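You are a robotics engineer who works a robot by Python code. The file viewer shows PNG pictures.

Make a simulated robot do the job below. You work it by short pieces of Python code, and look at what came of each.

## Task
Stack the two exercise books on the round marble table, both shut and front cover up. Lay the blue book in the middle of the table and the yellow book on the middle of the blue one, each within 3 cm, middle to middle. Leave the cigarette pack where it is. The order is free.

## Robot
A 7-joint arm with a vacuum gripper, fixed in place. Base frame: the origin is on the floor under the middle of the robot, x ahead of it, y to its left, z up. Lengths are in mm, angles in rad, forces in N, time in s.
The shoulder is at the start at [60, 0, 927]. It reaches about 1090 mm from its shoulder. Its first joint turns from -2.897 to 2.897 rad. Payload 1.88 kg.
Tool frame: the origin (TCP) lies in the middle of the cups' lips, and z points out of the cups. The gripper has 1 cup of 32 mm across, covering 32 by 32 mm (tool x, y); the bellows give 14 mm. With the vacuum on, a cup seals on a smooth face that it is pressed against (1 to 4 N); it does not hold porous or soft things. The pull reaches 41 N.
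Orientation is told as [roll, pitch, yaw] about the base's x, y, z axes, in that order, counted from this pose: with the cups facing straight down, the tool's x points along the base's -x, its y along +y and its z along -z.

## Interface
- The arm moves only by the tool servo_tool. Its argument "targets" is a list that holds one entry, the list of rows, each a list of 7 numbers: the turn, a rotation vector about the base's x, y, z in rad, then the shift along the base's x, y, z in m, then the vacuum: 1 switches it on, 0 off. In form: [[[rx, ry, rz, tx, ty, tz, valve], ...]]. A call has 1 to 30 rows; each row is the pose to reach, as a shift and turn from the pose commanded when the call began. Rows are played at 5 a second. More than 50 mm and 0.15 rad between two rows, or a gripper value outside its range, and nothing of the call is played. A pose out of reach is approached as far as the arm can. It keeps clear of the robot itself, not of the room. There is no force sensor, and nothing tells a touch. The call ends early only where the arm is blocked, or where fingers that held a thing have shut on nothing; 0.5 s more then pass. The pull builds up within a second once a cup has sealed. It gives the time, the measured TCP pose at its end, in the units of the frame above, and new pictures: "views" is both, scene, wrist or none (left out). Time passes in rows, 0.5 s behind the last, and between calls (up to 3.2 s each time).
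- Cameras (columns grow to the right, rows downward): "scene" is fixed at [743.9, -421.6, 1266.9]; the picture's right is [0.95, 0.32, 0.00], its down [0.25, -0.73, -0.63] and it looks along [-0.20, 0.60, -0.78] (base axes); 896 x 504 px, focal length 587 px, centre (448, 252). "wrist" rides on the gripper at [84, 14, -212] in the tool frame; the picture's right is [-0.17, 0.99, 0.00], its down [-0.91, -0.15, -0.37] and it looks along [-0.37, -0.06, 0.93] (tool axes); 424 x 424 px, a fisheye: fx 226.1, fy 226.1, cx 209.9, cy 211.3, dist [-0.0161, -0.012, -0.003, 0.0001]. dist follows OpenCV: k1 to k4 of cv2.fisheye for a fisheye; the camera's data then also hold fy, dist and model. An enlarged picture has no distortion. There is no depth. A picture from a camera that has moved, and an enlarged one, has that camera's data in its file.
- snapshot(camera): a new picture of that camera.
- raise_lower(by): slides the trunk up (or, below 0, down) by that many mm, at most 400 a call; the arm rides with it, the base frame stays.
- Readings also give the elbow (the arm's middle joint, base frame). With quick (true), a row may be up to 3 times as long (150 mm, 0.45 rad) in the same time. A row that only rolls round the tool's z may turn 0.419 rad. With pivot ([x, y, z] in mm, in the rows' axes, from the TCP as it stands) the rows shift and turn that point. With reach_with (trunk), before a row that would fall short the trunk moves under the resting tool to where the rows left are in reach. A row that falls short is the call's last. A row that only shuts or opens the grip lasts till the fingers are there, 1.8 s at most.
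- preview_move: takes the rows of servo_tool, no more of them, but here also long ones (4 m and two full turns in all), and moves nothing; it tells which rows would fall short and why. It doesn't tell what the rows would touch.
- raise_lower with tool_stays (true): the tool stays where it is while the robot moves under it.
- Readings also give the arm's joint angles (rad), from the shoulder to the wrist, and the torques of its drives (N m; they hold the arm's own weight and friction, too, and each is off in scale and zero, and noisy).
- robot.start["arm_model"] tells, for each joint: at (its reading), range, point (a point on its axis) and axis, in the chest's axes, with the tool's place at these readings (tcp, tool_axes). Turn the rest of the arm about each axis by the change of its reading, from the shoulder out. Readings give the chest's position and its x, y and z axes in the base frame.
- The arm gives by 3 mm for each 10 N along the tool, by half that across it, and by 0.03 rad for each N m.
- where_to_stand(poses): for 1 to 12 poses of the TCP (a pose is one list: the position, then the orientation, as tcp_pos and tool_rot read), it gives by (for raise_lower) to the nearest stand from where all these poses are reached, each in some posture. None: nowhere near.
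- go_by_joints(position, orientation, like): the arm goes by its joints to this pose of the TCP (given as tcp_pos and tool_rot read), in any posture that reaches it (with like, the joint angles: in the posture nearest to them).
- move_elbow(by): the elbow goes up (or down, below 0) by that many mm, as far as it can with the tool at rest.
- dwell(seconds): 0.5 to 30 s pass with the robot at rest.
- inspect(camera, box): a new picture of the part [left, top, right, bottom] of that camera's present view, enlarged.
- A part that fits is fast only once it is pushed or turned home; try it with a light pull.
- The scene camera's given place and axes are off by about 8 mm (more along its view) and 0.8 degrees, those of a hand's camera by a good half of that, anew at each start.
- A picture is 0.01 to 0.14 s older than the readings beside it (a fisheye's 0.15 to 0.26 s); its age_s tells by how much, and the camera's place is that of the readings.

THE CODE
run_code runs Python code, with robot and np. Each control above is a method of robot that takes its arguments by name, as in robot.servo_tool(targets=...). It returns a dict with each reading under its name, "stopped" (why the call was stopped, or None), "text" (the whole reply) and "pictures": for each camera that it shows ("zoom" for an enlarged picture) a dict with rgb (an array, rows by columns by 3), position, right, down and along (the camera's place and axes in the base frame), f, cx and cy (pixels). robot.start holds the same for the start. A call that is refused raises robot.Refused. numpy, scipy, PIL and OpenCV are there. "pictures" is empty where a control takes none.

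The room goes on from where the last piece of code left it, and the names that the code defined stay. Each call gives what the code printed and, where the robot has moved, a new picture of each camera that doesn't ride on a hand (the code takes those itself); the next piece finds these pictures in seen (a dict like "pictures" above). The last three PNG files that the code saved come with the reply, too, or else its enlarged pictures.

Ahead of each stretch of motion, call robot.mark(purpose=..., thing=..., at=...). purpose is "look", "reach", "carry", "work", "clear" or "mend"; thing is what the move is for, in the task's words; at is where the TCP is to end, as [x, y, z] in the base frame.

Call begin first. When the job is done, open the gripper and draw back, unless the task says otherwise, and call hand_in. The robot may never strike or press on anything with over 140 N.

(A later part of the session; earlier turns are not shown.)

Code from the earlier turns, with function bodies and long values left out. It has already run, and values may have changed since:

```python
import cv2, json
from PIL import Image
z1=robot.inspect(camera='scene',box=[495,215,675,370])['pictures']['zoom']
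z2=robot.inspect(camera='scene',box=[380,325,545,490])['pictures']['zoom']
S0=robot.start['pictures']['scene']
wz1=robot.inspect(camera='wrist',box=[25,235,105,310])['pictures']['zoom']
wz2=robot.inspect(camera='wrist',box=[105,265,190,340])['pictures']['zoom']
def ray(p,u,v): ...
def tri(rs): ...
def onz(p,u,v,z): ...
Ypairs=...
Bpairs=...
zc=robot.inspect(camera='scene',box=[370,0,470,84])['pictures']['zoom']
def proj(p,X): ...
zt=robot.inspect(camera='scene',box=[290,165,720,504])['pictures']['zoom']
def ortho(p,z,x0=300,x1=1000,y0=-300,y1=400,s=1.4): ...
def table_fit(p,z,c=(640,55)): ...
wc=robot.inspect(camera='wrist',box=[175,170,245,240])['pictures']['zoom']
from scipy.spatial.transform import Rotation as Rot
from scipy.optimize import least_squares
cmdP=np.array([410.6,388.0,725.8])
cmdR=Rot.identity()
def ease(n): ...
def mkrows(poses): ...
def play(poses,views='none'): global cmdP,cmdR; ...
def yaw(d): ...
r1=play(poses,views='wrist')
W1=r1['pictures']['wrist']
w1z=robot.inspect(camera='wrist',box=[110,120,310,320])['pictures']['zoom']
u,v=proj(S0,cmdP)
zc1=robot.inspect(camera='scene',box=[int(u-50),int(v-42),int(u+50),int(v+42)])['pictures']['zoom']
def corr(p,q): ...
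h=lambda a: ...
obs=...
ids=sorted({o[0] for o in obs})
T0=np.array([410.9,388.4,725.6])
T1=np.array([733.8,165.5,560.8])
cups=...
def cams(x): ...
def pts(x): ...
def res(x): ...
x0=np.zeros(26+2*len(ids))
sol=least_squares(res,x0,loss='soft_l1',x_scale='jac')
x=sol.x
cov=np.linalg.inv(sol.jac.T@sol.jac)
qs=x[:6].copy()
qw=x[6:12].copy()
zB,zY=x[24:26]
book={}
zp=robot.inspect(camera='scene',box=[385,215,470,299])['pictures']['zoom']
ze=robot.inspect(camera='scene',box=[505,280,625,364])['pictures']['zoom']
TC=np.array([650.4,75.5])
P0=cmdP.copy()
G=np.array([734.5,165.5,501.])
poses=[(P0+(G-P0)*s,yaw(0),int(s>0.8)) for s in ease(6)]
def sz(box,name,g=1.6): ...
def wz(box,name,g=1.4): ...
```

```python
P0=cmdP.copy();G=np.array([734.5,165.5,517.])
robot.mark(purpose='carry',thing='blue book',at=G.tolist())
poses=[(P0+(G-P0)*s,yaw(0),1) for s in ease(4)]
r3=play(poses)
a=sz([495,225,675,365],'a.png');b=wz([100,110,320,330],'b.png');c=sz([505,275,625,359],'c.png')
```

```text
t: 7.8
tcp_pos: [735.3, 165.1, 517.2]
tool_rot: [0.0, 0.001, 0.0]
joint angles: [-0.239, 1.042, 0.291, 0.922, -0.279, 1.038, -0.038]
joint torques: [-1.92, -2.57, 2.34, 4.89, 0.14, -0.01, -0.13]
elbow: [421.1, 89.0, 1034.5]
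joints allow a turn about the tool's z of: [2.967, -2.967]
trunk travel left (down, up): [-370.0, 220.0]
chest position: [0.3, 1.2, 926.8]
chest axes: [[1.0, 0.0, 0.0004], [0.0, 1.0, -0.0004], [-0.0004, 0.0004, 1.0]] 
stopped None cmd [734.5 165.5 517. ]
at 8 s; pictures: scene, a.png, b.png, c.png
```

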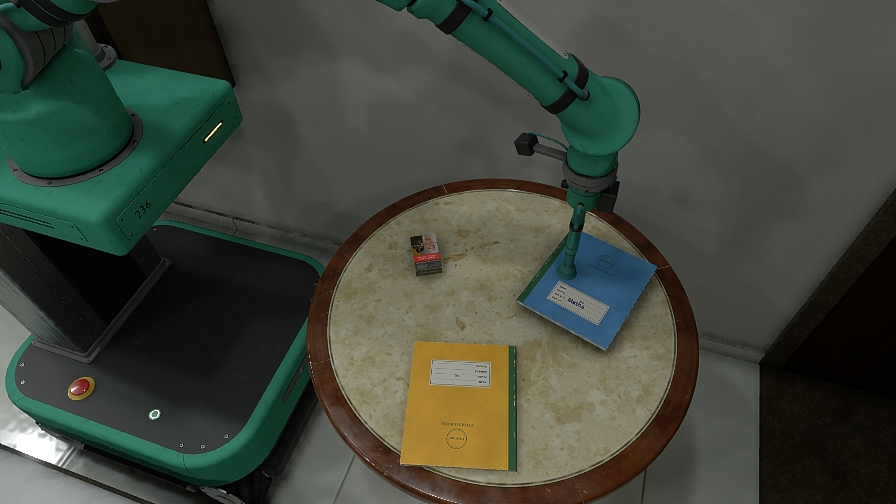

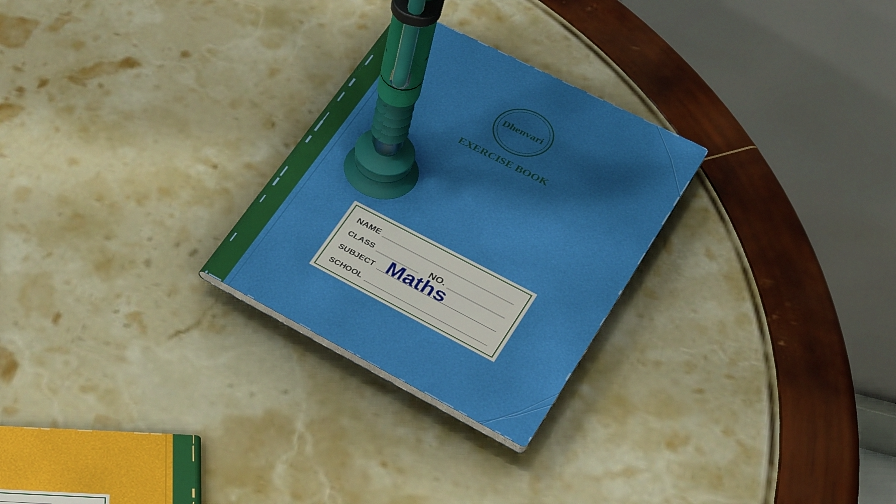

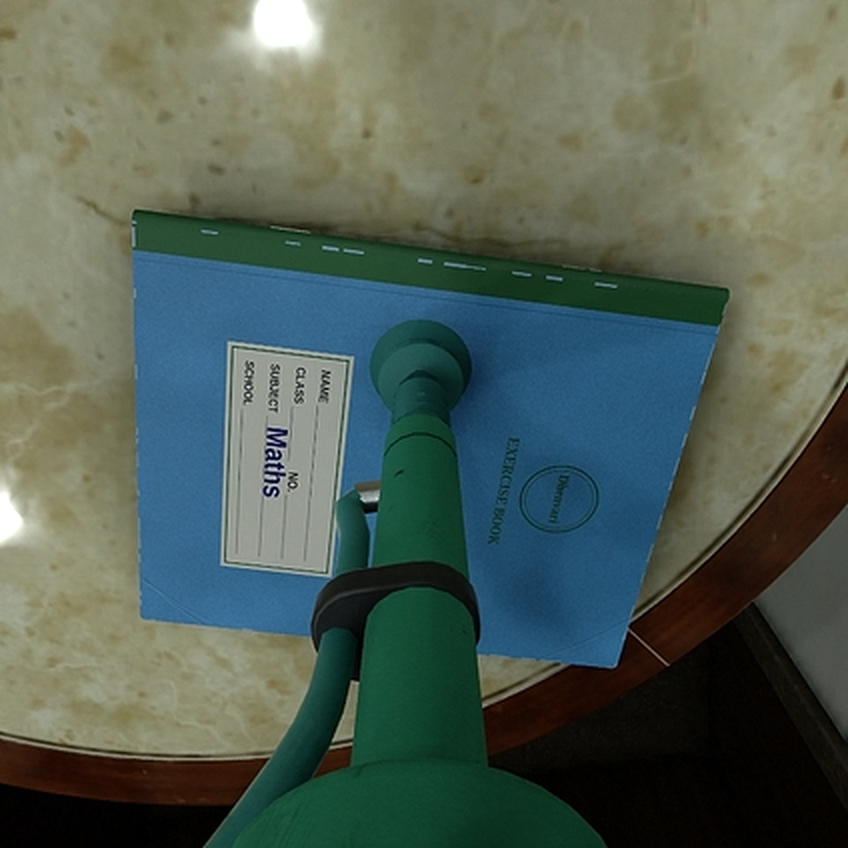

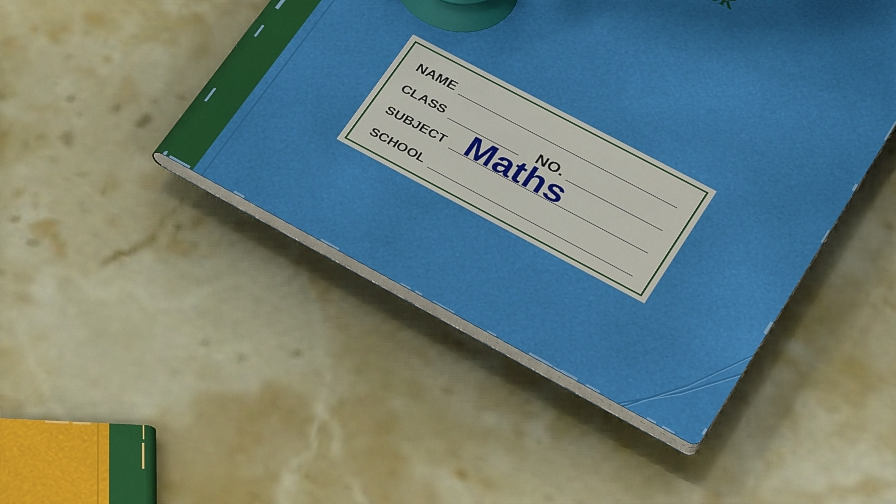

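```python
pp=[((202,269),(134,212)),((707,150),(616,667)),((526,446),(141,619))]
for s_,w_ in pp: print(*tri([ray(corr(a,qs),*s_),ray(corr(b,qw),*h(w_))]))
Bc=np.array([onz(corr(b,qw),*h(q),517) for q in [(133,210),(729,289),(616,667),(141,619)]])
print(Bc,Bc.mean(0),np.array([np.linalg.norm(Bc[i]-Bc[i-1]) for i in range(4)]))
d=(Bc[1]-Bc[0]+Bc[2]-Bc[3]);angB=np.degrees(np.arctan2(d[1],d[0]));print(angB)
Yc=book['Y'];d=Yc[0]-Yc[3];angE=np.degrees(np.arctan2(d[1],d[0]));print(angE)
e=d[:2]/np.linalg.norm(d[:2]);n=np.array([-e[1],e[0]])
pk=onz(corr(zp,qs),538,347,500);print('pack',pk,(pk[:2]-TC)@e,(pk[:2]-TC)@n,'yellow',(Yc[0,:2]-TC)@n)
tgt=TC+13.5*n+3*e
rot=angE-angB
off=yaw(rot).apply(cmdP-Bc.mean(0));G=np.array([*(tgt+off[:2]),514]);print(tgt,rot,G)
P0=cmdP.copy()
poses=[(P0+(G-P0)*s+np.array([0,0,18*4*s*(1-s)]),yaw(rot*s),1) for s in ease(12)]
print(robot.preview_move(targets=[mkrows(poses)])['text'])
# clearance to pack on the way
for P,R,v in poses:
    C=R.apply(Bc-P0)+P
    print(round(-cv2.pointPolygonTest(C[:,:2].astype(np.float32),tuple(map(float,pk[:2])),True),1),end=' ')
```

```text
[672.9  89.5 519.1] [np.float64(0.07795320516536704), np.float64(0.0779532051653865)]
[869.6 219.7 520.2] [np.float64(0.3609983101754868), np.float64(0.36099831017550077)]
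[817.1  45.3 520.7] [np.float64(0.4899985540395993), np.float64(0.48999855403948545)]
[[672.5  88.5 517. ]
 [726.  264.7 517. ]
 [873.3 220.6 517. ]
 [820.5  43.  517. ]] [773.1 154.2 517. ] [154.8 184.2 153.7 185.3]
73.2848980675479
15.058415902711285
pack [542.6 117.3 500. ] -93.25308689454852 68.37081044201994 yellow -65.84068544740893
[649.8  89.3] -58.22648216483661 [639.1 128.  514. ]
every row is in reach
130.1 121.4 108.0 90.9 72.0 53.1 36.1 23.4 16.1 9.9 5.7 4.2
at 8 s; pictures: scene
```

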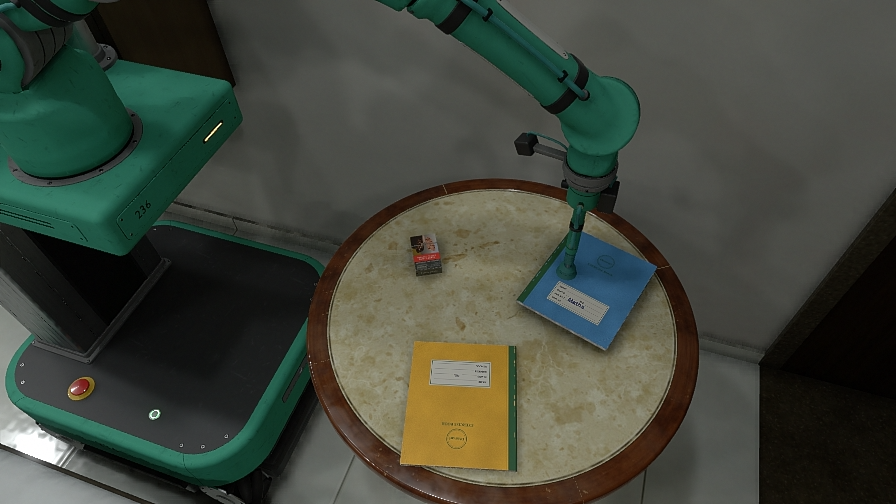

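```python
Bc=np.array([onz(corr(b,qw),*h(q),520) for q in [(133,210),(729,289),(616,667),(141,619)]])
tgt=TC+13*n+6*e
off=yaw(rot).apply(cmdP-Bc.mean(0));G=np.array([*(tgt+off[:2]),514]);print(tgt,rot,G)
P0=cmdP.copy()
poses=[(P0+(G-P0)*s+np.array([0,0,20*np.sin(np.pi*(i+1)/12)]),yaw(rot*s),1) for i,s in enumerate(ease(12))]
robot.mark(purpose='carry',thing='blue book',at=[float(G[0]),float(G[1]),503])
r4=play(poses)
a=sz([395,225,595,375],'a.png');b=wz([80,90,340,350],'b.png')
```

```text
[652.8  89.6] -58.22648216483661 [642.7 126.8 514. ]
t: 10.5
tcp_pos: [641.4, 127.3, 514.1]
tool_rot: [0.005, 0.001, -1.017]
joint angles: [-0.213, 0.719, 0.531, 1.239, -0.192, 0.756, 1.03]
joint torques: [-1.6, -3.0, 1.95, 4.31, 0.36, -0.07, -0.06]
elbow: [383.7, 69.1, 1101.8]
joints allow a turn about the tool's z of: [1.92, -4.014]
trunk travel left (down, up): [-370.0, 220.0]
chest position: [0.3, 1.1, 926.8]
chest axes: [[1.0, 0.0, 0.0005], [0.0, 1.0, -0.0004], [-0.0005, 0.0004, 1.0]] 
stopped None cmd [642.7 126.8 514. ]
at 11 s; pictures: scene, a.png, b.png
```

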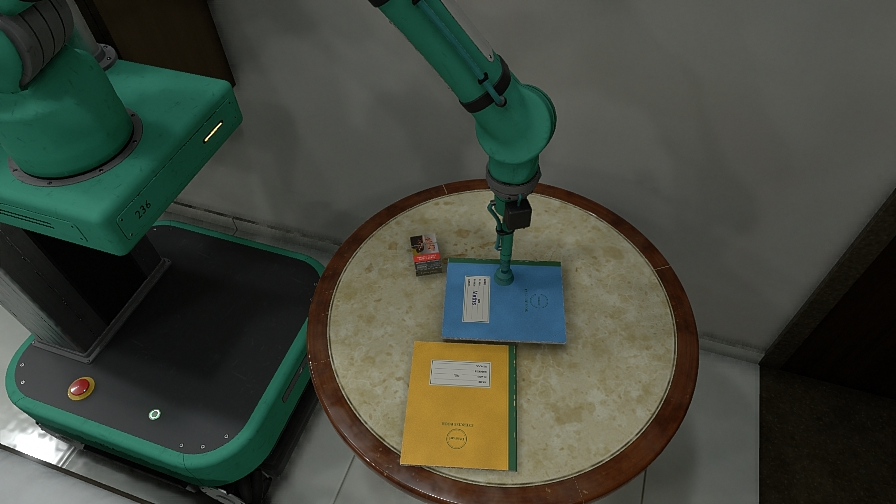

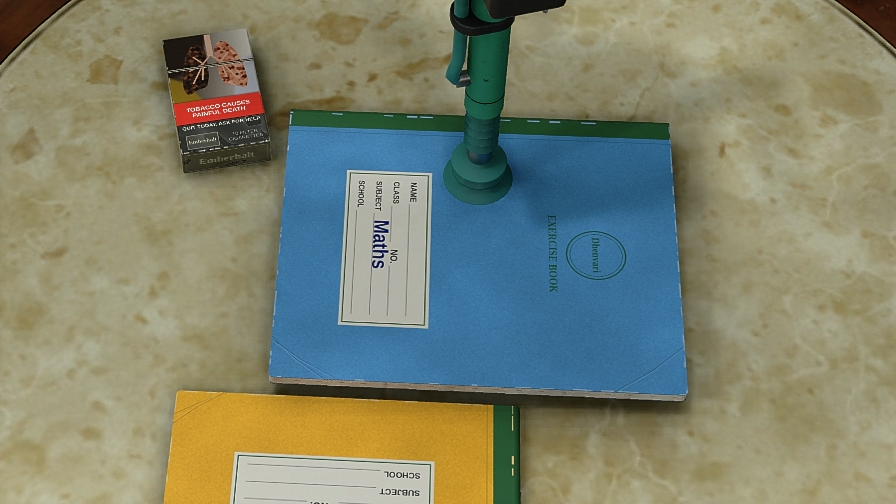

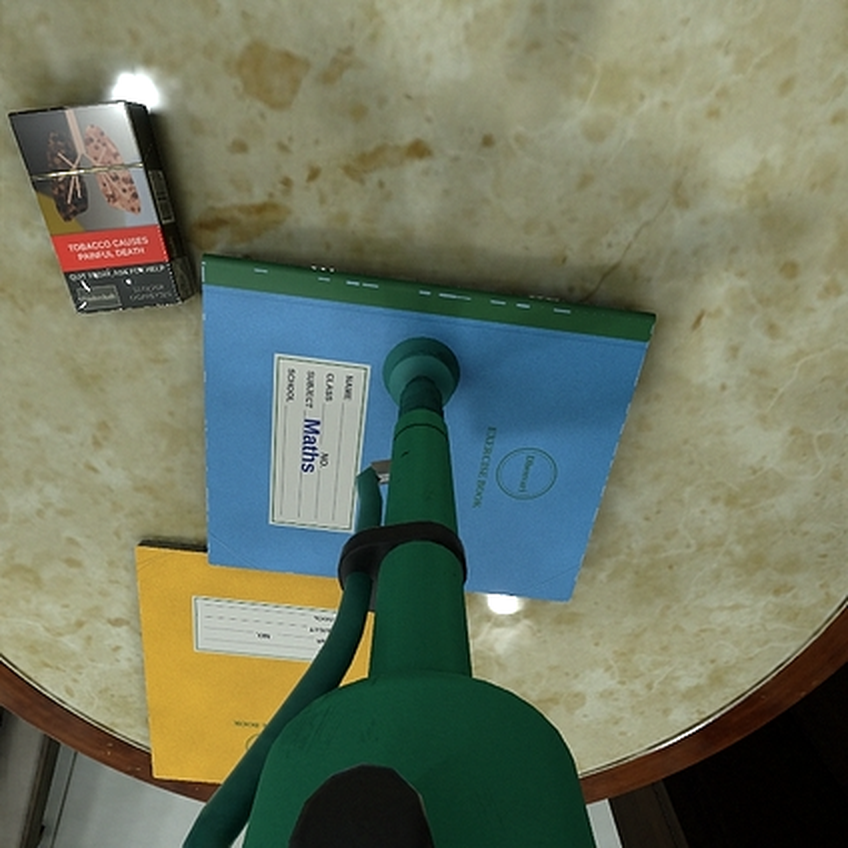

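```python
pp=[((290,110),(203,257)),((669,124),(656,316)),((688,395),(570,601)),((270,376),(209,564)),((176,391),(135,545)),((271,160),(198,294))]
for s_,w_ in pp:
    X,er=tri([ray(corr(a,qs),*s_),ray(corr(b,qw),*h(w_))]);print(X,round(er[0],1),round((X[:2]-TC)@e,1),round((X[:2]-TC)@n,1))
```

```text
[545.9 137.5 516.4] 0.4 -84.8 87.0
[721.6 184.8 516.6] 0.4 97.2 87.0
[760.   40.  516.7] 0.0 96.6 -62.7
[584.7  -6.9 516.7] 0.1 -84.8 -62.6
[545.4 -20.6 505.3] 0.2 -126.4 -65.6
[542.8 116.9 500.9] 0.4 -93.1 67.9
at 11 s; pictures: none, as the robot has not moved
```

```python
P0=cmdP.copy();G=P0+np.array([*(0.7*n),0]);G[2]=503
robot.mark(purpose='carry',thing='blue book',at=G.tolist())
r5=play([(P0+(G-P0)*s,cmdR,1) for s in ease(3)])
U=G+np.array([0,0,25.])
robot.mark(purpose='clear',thing='blue book',at=U.tolist())
r6=play([(G,cmdR,0)]+[(G+(U-G)*s,cmdR,0) for s in (0.04,0.2,0.6,1.0)])
a=sz([395,225,595,375],'a.png');b=wz([80,90,340,350],'b.png')
```

```text
t: 11.4
tcp_pos: [642.0, 128.0, 504.1]
tool_rot: [0.003, 0.001, -1.017]
joint angles: [-0.215, 0.742, 0.532, 1.225, -0.19, 0.745, 1.035]
joint torques: [-1.9, -3.75, 2.49, 4.11, 0.35, -0.17, -0.18]
elbow: [385.1, 69.2, 1095.1]
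joints allow a turn about the tool's z of: [1.92, -4.014]
trunk travel left (down, up): [-370.0, 220.0]
chest position: [0.3, 1.2, 926.8]
chest axes: [[1.0, 0.0, 0.0004], [0.0, 1.0, -0.0004], [-0.0004, 0.0004, 1.0]] 
stopped None cmd [642.5 127.4 503. ]
t: 13.4
tcp_pos: [641.4, 128.0, 527.6]
tool_rot: [0.003, 0.001, -1.017]
joint angles: [-0.216, 0.696, 0.527, 1.251, -0.199, 0.773, 1.03]
joint torques: [-1.52, -30.99, -14.33, -7.87, 0.29, 0.02, -0.12]
elbow: [377.7, 71.2, 1111.6]
joints allow a turn about the tool's z of: [1.92, -4.014]
trunk travel left (down, up): [-370.0, 220.0]
chest position: [1.0, 1.3, 926.7]
chest axes: [[1.0, 0.0, -0.0009], [0.0, 1.0, -0.0006], [0.0009, 0.0006, 1.0]] 
stopped None cmd [642.5 127.4 528. ]
at 13 s; pictures: scene, a.png, b.png
```

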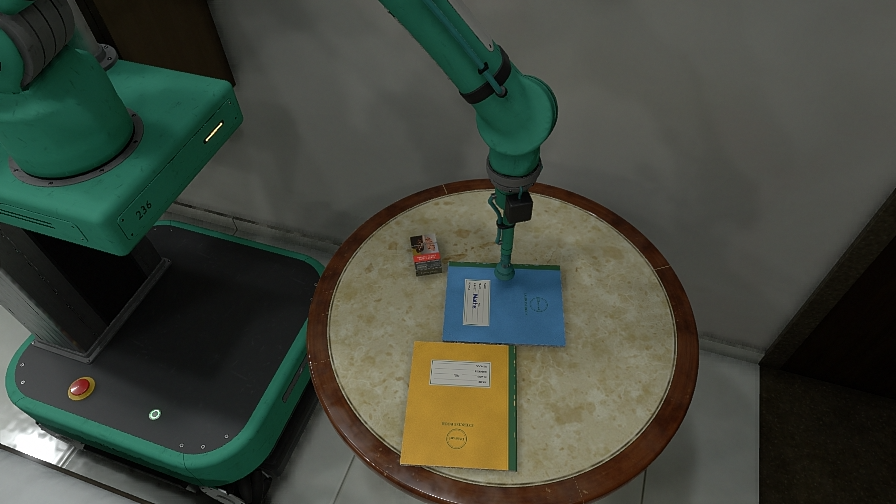

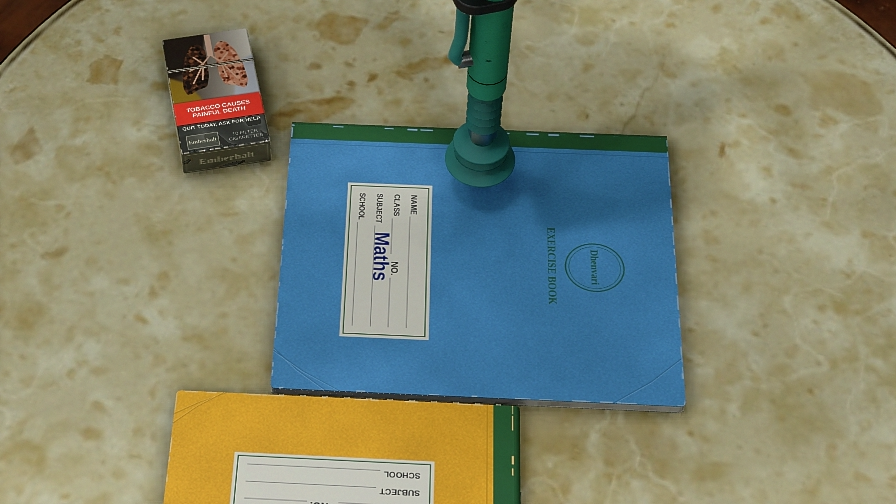

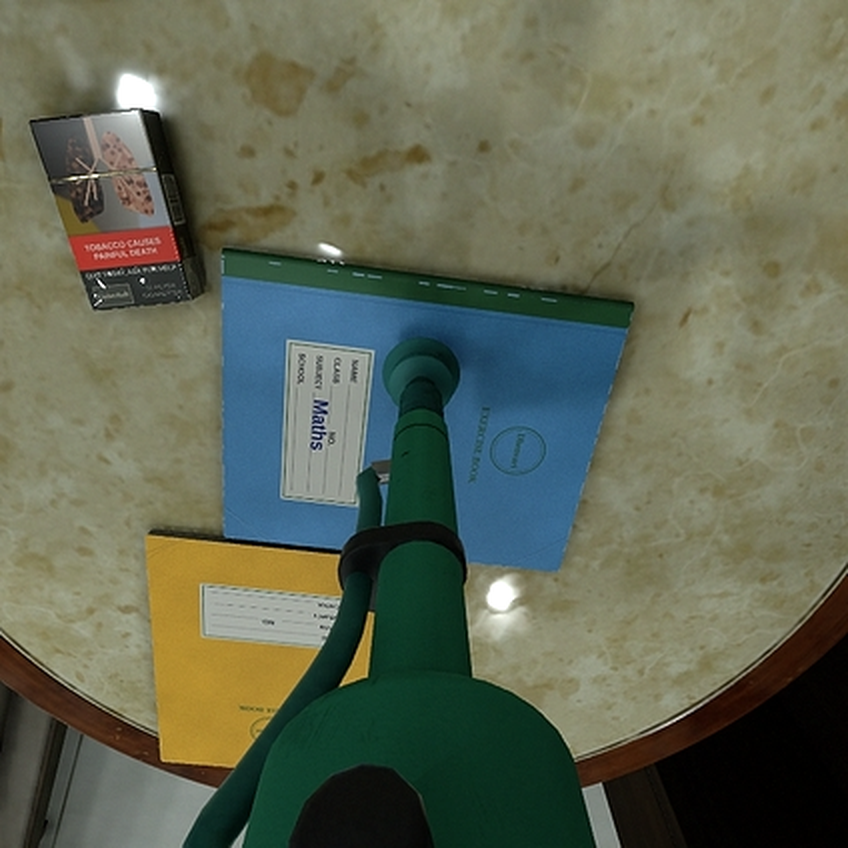

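```python
pp=[((292,122),(222,250)),((667,137),(634,304)),((685,406),(558,571)),((272,387),(224,538))]
BF=np.array([tri([ray(corr(a,qs),*s_),ray(corr(b,qw),*h(w_))])[0] for s_,w_ in pp]);print(BF,BF.mean(0),np.linalg.norm(BF.mean(0)[:2]-TC))
P0=cmdP.copy();G=np.array([*((Yc[0,:2]+Yc[1,:2])/2-35*e),501.5])
C1=P0+np.array([12,-70,25]);C2=G+np.array([0,0,75])
bez=lambda A,B,C,D,s:(1-s)**3*A+3*s*(1-s)**2*B+3*s*s*(1-s)*C+s**3*D
poses=[(bez(P0,C1,C2,G,s),cmdR,int(s>0.96)) for s in ease(14)]
print(np.array([p[0] for p in poses]))
pv=robot.preview_move(targets=[mkrows(poses)]);print(pv['text'])
assert 'every row' in pv['text']
robot.mark(purpose='reach',thing='yellow book',at=G.tolist())
r7=play(poses)
a=sz([380,300,600,480],'a.png');b=wz([80,90,340,350],'b.png')
```

```text
[[545.1 140.  504.3]
 [721.5 187.2 503.3]
 [759.5  41.5 504.4]
 [584.2  -5.7 505.5]] [652.6  90.7 504.4] 15.395404253832734
[[643.  124.8 528.9]
 [644.4 116.6 531.7]
 [646.9 102.4 536. ]
 [650.5  82.2 541.3]
 [655.2  56.6 546.7]
 [660.5  27.6 550.8]
 [666.   -2.  552.2]
 [671.1 -29.  550. ]
 [675.2 -50.8 543.7]
 [678.  -65.8 534. ]
 [679.7 -74.3 522.7]
 [680.4 -78.  511.9]
 [680.5 -78.9 504.3]
 [680.6 -78.9 501.5]]
every row is in reach
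t: 16.6
tcp_pos: [680.7, -78.1, 503.7]
tool_rot: [0.0, 0.003, -1.016]
joint angles: [0.127, 0.831, 0.473, 1.129, -0.211, 0.826, 0.668]
joint torques: [-1.15, -2.63, 2.55, 4.56, 0.25, -0.14, -0.03]
elbow: [403.3, -43.9, 1076.5]
joints allow a turn about the tool's z of: [2.269, -3.665]
trunk travel left (down, up): [-370.0, 220.0]
chest position: [0.1, 1.3, 926.7]
chest axes: [[1.0, 0.0, 0.0005], [0.0, 1.0, -0.0004], [-0.0005, 0.0004, 1.0]] 
stopped None cmd [680.6 -78.9 501.5]
at 17 s; pictures: scene, a.png, b.png
```

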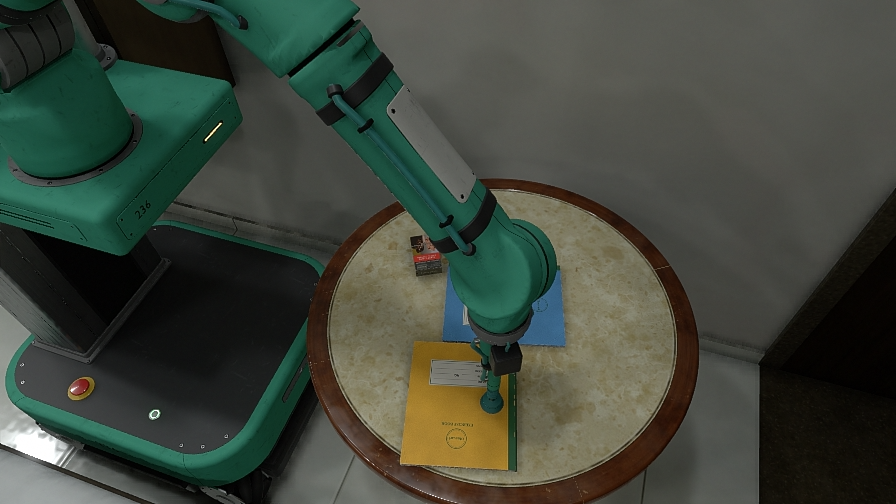

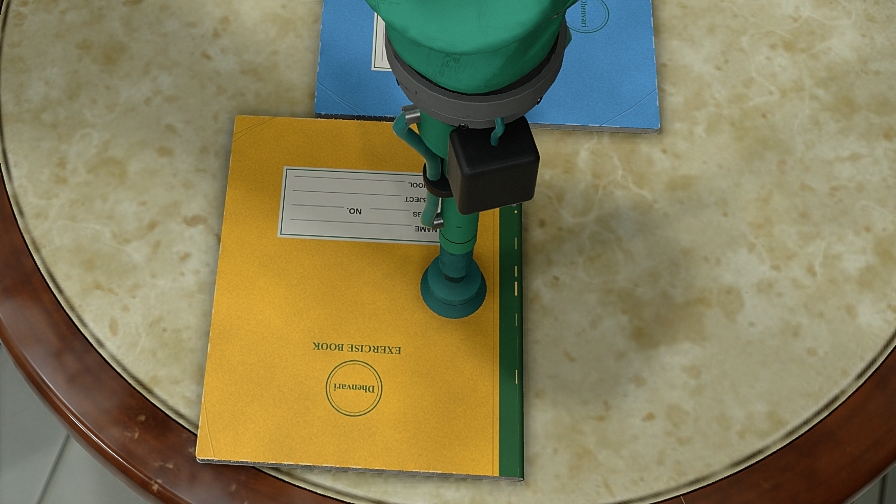

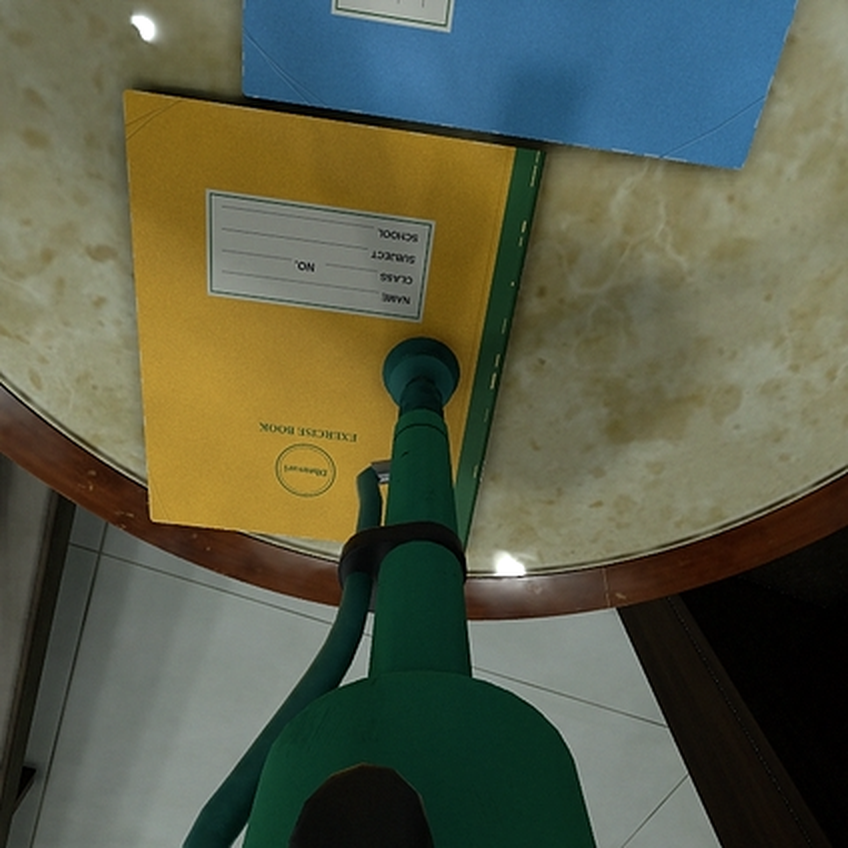

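```python
GY=cmdP.copy()
P0=cmdP.copy();G=P0+np.array([0,0,32.])
robot.mark(purpose='carry',thing='yellow book',at=G.tolist())
r8=play([(P0+(G-P0)*s,cmdR,1) for s in ease(5)])
a=sz([380,300,600,480],'a.png');b=wz([80,90,340,350],'b.png')
```

```text
t: 17.9
tcp_pos: [681.1, -78.1, 535.0]
tool_rot: [0.0, 0.003, -1.015]
joint angles: [0.126, 0.775, 0.464, 1.162, -0.22, 0.864, 0.656]
joint torques: [-1.62, -1.11, 2.34, 4.43, 0.24, 0.03, -0.17]
elbow: [395.6, -42.4, 1094.5]
joints allow a turn about the tool's z of: [2.269, -3.665]
trunk travel left (down, up): [-370.0, 220.0]
chest position: [0.1, 1.3, 926.7]
chest axes: [[1.0, 0.0, 0.0005], [0.0, 1.0, -0.0003], [-0.0005, 0.0003, 1.0]] 
stopped None cmd [680.6 -78.9 533.5]
at 18 s; pictures: scene, a.png, b.png
```

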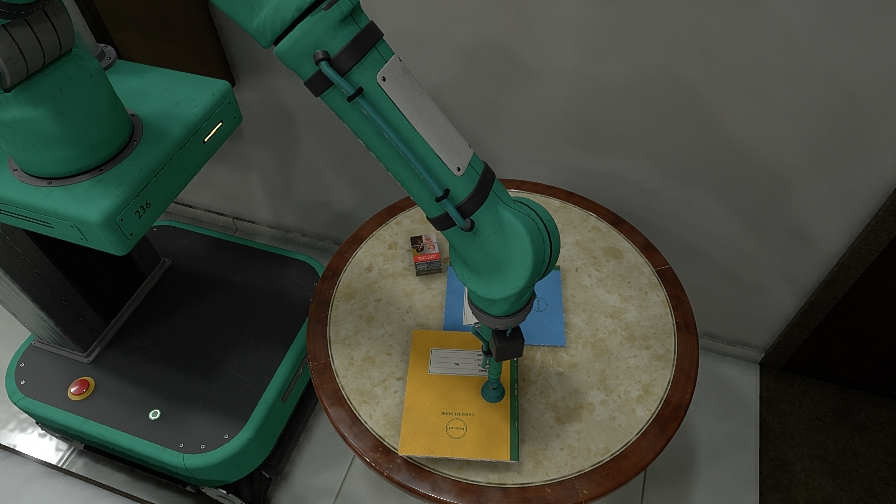

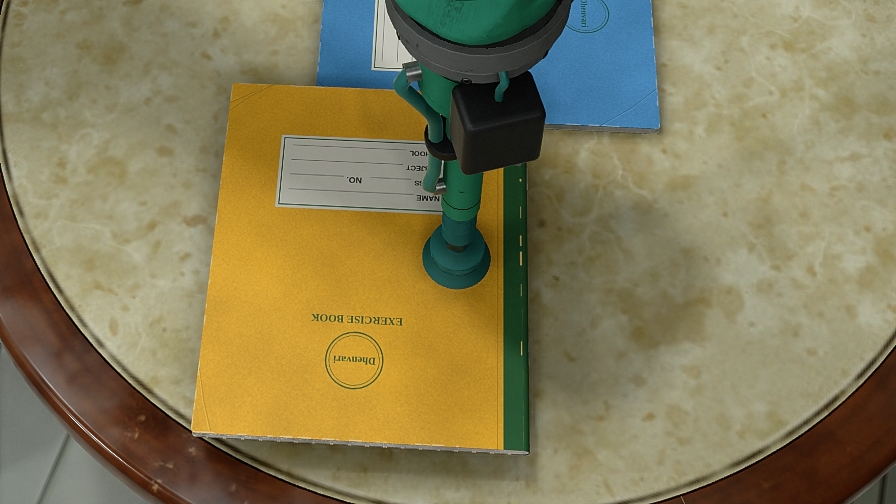

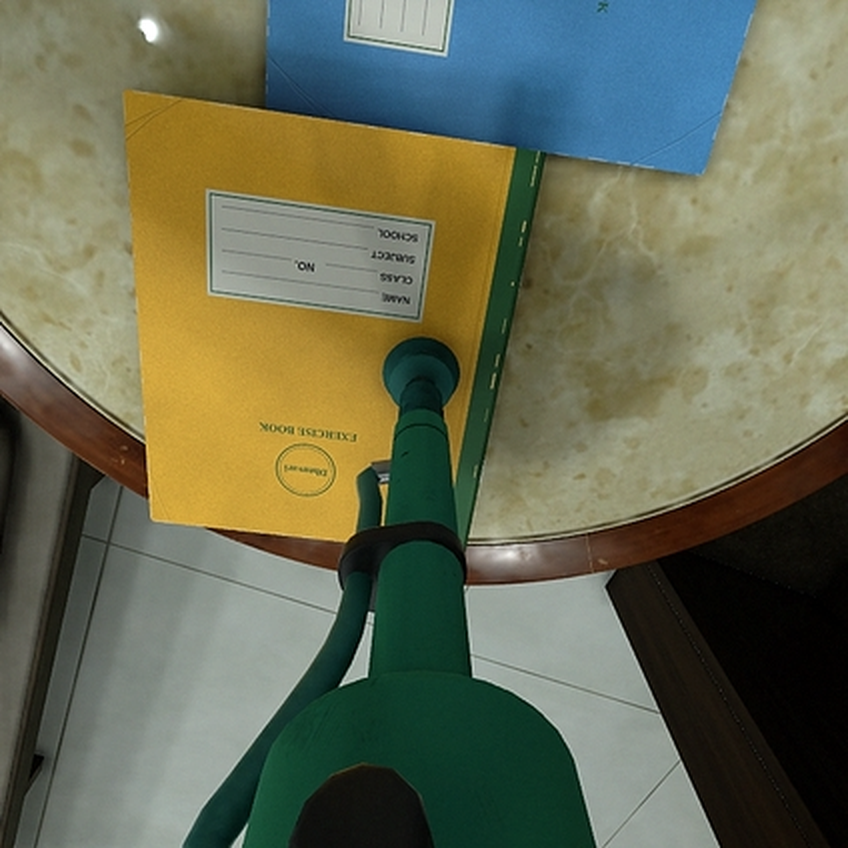

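```python
d=BF[1]-BF[0]+BF[2]-BF[3];aB=np.degrees(np.arctan2(d[1],d[0]))
d=Yc[1]-Yc[0]+Yc[2]-Yc[3];aY=np.degrees(np.arctan2(d[1],d[0]))
rotY=aB-aY
off=yaw(rotY).apply(GY-Yc.mean(0));G=np.array([*(BF.mean(0)[:2]+off[:2]),520.]);print(rotY,G)
P0=cmdP.copy();R0=cmdR
N=16
v=np.minimum(1,np.minimum(np.arange(N)+.5,N-.5-np.arange(N))/4);S=np.cumsum(v)/v.sum()
poses=[(P0+(G-P0)*s+np.array([0,0,18*np.sin(np.pi*(i+1)/N)]),yaw(rotY*s)*R0,1) for i,s in enumerate(S)]
cl=[]
for (P,R,_),s in zip(poses,S):
    C=yaw(rotY*s).apply(Yc-GY)+P
    cl.append(-cv2.pointPolygonTest(C[:,:2].astype(np.float32),tuple(map(float,pk[:2])),True))
print(np.array(cl),np.radians(rotY)*np.diff(S).max())
pv=robot.preview_move(targets=[mkrows(poses)]);print(pv['text'])
assert 'every row' in pv['text'] and min(cl)>4
robot.mark(purpose='carry',thing='yellow book',at=[float(G[0]),float(G[1]),509])
r9=play(poses)
a=sz([395,225,595,375],'a.png');b=wz([80,90,340,350],'b.png')
```

```text
90.43137264329259 [641.9 129.6 520. ]
[133.3 130.4 124.5 114.6 101.3  86.9  72.1  57.5  43.9  31.9  22.   14.5
  10.2   8.4   8.    7.9] 0.13152709997694867
every row is in reach
t: 21.5
tcp_pos: [642.9, 128.5, 519.9]
tool_rot: [0.003, 0.0, 0.558]
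joint angles: [-0.215, 0.737, 0.483, 1.265, -0.194, 0.764, -0.545]
joint torques: [-1.83, -3.61, 2.28, 4.02, 0.3, -0.06, -0.16]
elbow: [383.6, 71.9, 1105.5]
joints allow a turn about the tool's z of: [3.491, -2.443]
trunk travel left (down, up): [-370.0, 220.0]
chest position: [0.2, 1.4, 926.7]
chest axes: [[1.0, 0.0, 0.0004], [0.0, 1.0, -0.0004], [-0.0004, 0.0004, 1.0]] 
stopped None cmd [641.9 129.6 520. ]
at 22 s; pictures: scene, a.png, b.png
```

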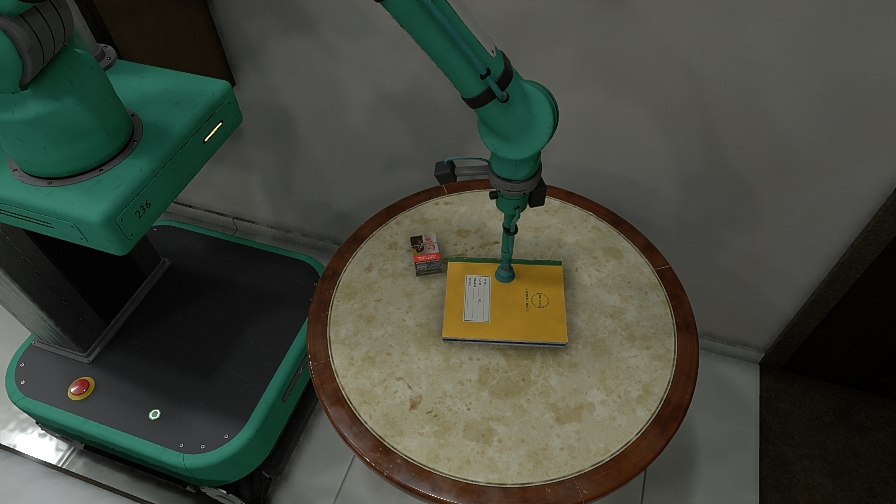

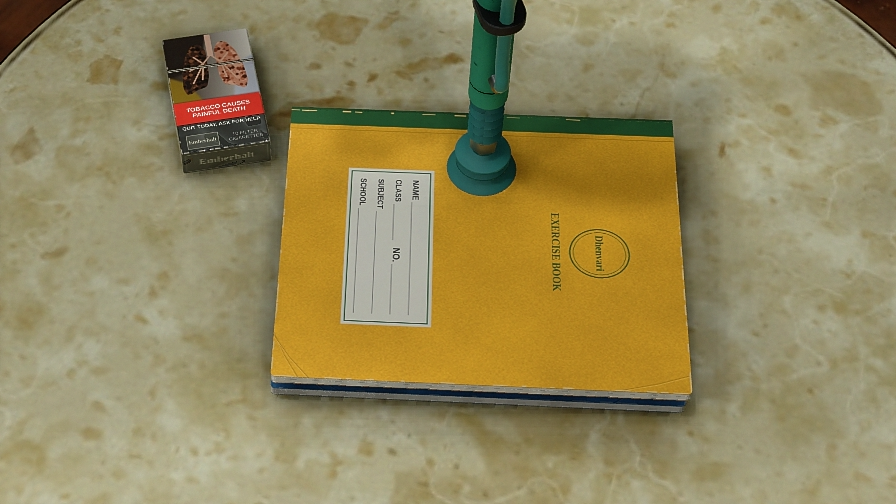

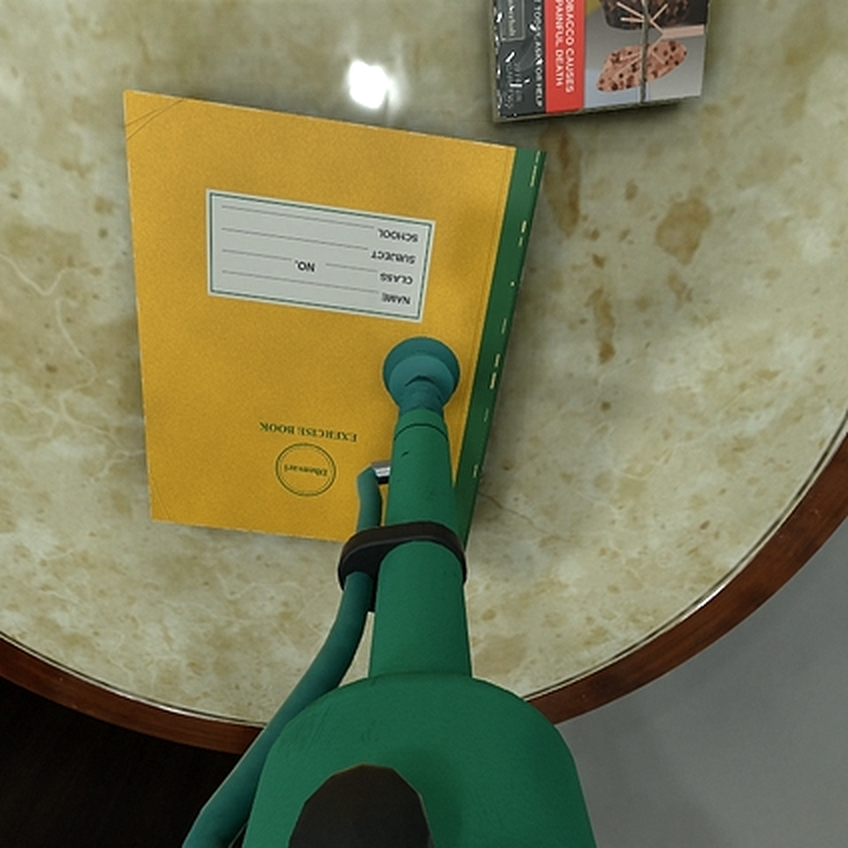

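```python
P0=cmdP.copy();G=P0.copy();G[2]=507.5
robot.mark(purpose='carry',thing='yellow book',at=G.tolist())
play([(P0+(G-P0)*s,cmdR,1) for s in ease(3)])
U=G+np.array([0,0,150.])
robot.mark(purpose='clear',thing='yellow book',at=U.tolist())
play([(G,cmdR,0),(G+np.array([0,0,1.]),cmdR,0)]+[(G+(U-G)*s,cmdR,0) for s in ease(8)])
a=sz([395,225,595,375],'a.png');b=wz([100,80,320,300],'b.png')
zt2=robot.inspect(camera='scene',box=[290,165,720,504])['pictures']['zoom']
o=np.clip(ortho(corr(zt2,qs),505)*1.6,0,255).astype(np.uint8)
cv2.circle(o,(int((TC[0]-300)*1.4),int((400-TC[1])*1.4)),42,(255,0,0),1)
Image.fromarray(o).save('o.png')
o2=ortho(corr(a,qs),510).astype(float)
m=(((o2[...,0]>2.2*o2[...,2])&(o2[...,0]>80))|((o2[...,1]>1.3*o2[...,0])&(o2[...,1]>1.2*o2[...,2]))).astype(np.uint8)
m=cv2.morphologyEx(m,cv2.MORPH_CLOSE,np.ones((5,5)))
c=max(cv2.findContours(m,cv2.RETR_EXTERNAL,cv2.CHAIN_APPROX_SIMPLE)[0],key=cv2.contourArea)
(u,v),wh,an=cv2.minAreaRect(c);YF=np.array([300+u/1.4,400-v/1.4])
print('yellow',YF,np.array(wh)/1.4,'to blue',np.linalg.norm(YF-BF.mean(0)[:2]),'blue to table',np.linalg.norm(BF.mean(0)[:2]-TC))
```

```text
t: 22.4
tcp_pos: [641.1, 130.2, 509.4]
tool_rot: [0.0, 0.001, 0.559]
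joint angles: [-0.22, 0.754, 0.489, 1.255, -0.194, 0.749, -0.536]
joint torques: [-2.11, -0.14, 3.31, 5.0, 0.15, -0.08, -0.25]
elbow: [388.6, 72.6, 1096.9]
joints allow a turn about the tool's z of: [3.491, -2.443]
trunk travel left (down, up): [-370.0, 220.0]
chest position: [-0.0, 1.3, 926.8]
chest axes: [[1.0, 0.0, 0.0006], [0.0, 1.0, -0.0004], [-0.0006, 0.0004, 1.0]] 
stopped None cmd [641.9 129.6 507.5]
t: 26.0
tcp_pos: [642.6, 130.8, 660.1]
tool_rot: [0.0, 0.001, 0.559]
joint angles: [-0.218, 0.522, 0.403, 1.358, -0.267, 1.002, -0.611]
joint torques: [-2.01, -30.47, -13.92, -8.34, 0.3, -0.04, -0.07]
elbow: [333.2, 62.1, 1186.1]
joints allow a turn about the tool's z of: [3.491, -2.269]
trunk travel left (down, up): [-370.0, 220.0]
chest position: [0.4, 0.9, 926.2]
chest axes: [[1.0, 0.0, -0.0008], [0.0, 1.0, -0.0006], [0.0008, 0.0006, 1.0]] 
stopped None cmd [641.9 129.6 657.5]
yellow [653.8  89.4] [150.7 183.3] to blue 1.8053491300967686 blue to table 15.395404253832734
at 26 s; pictures: scene, a.png, b.png, o.png
```

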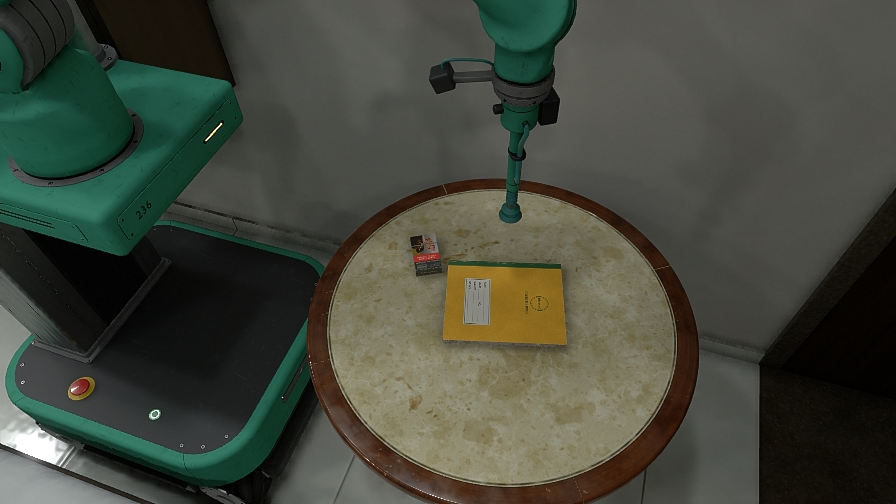

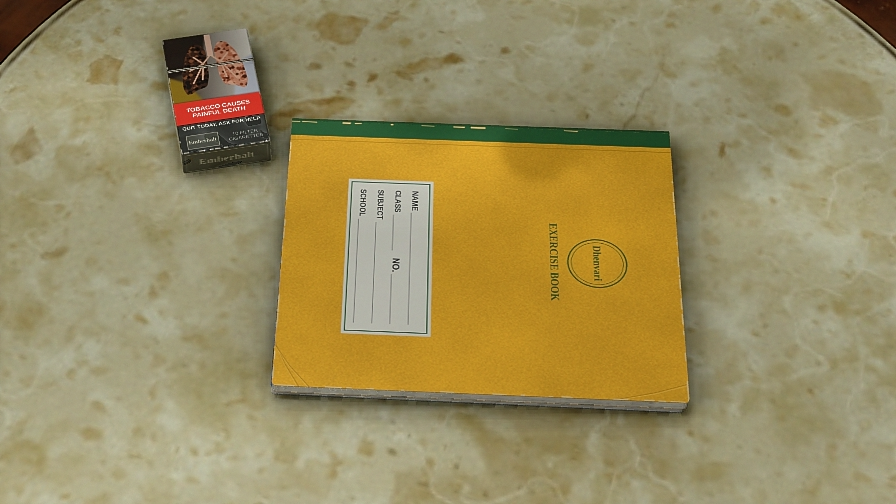

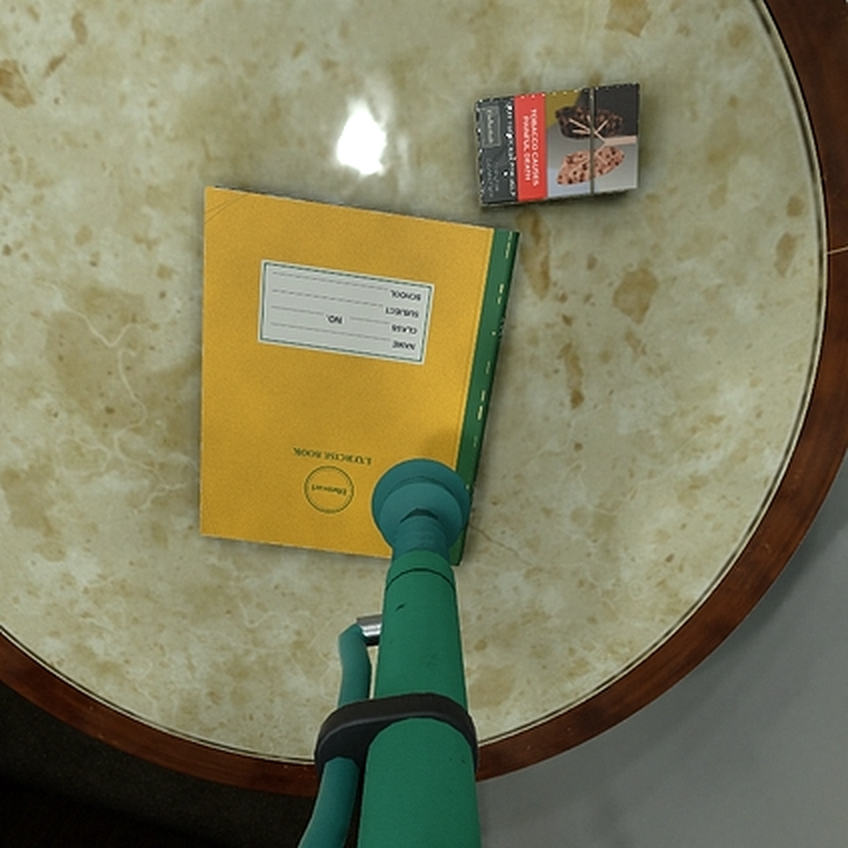

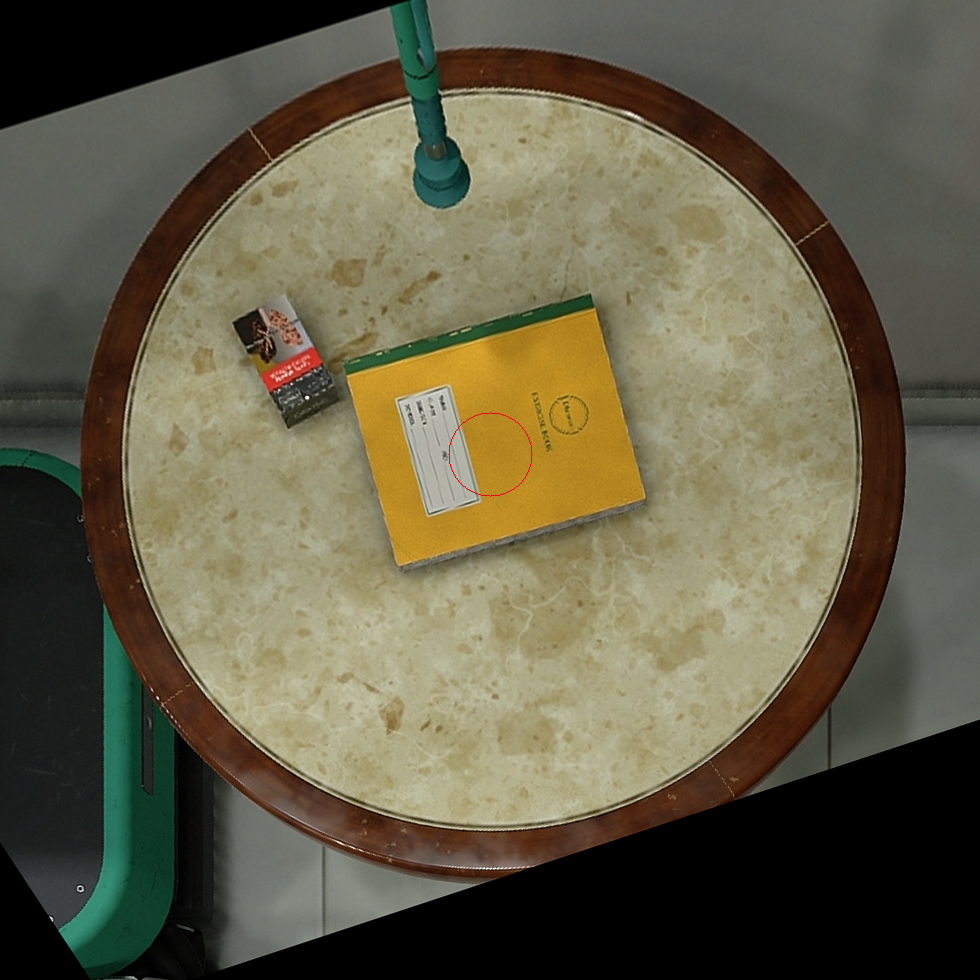

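Request:
hand_in()

```text
Handed in.
```

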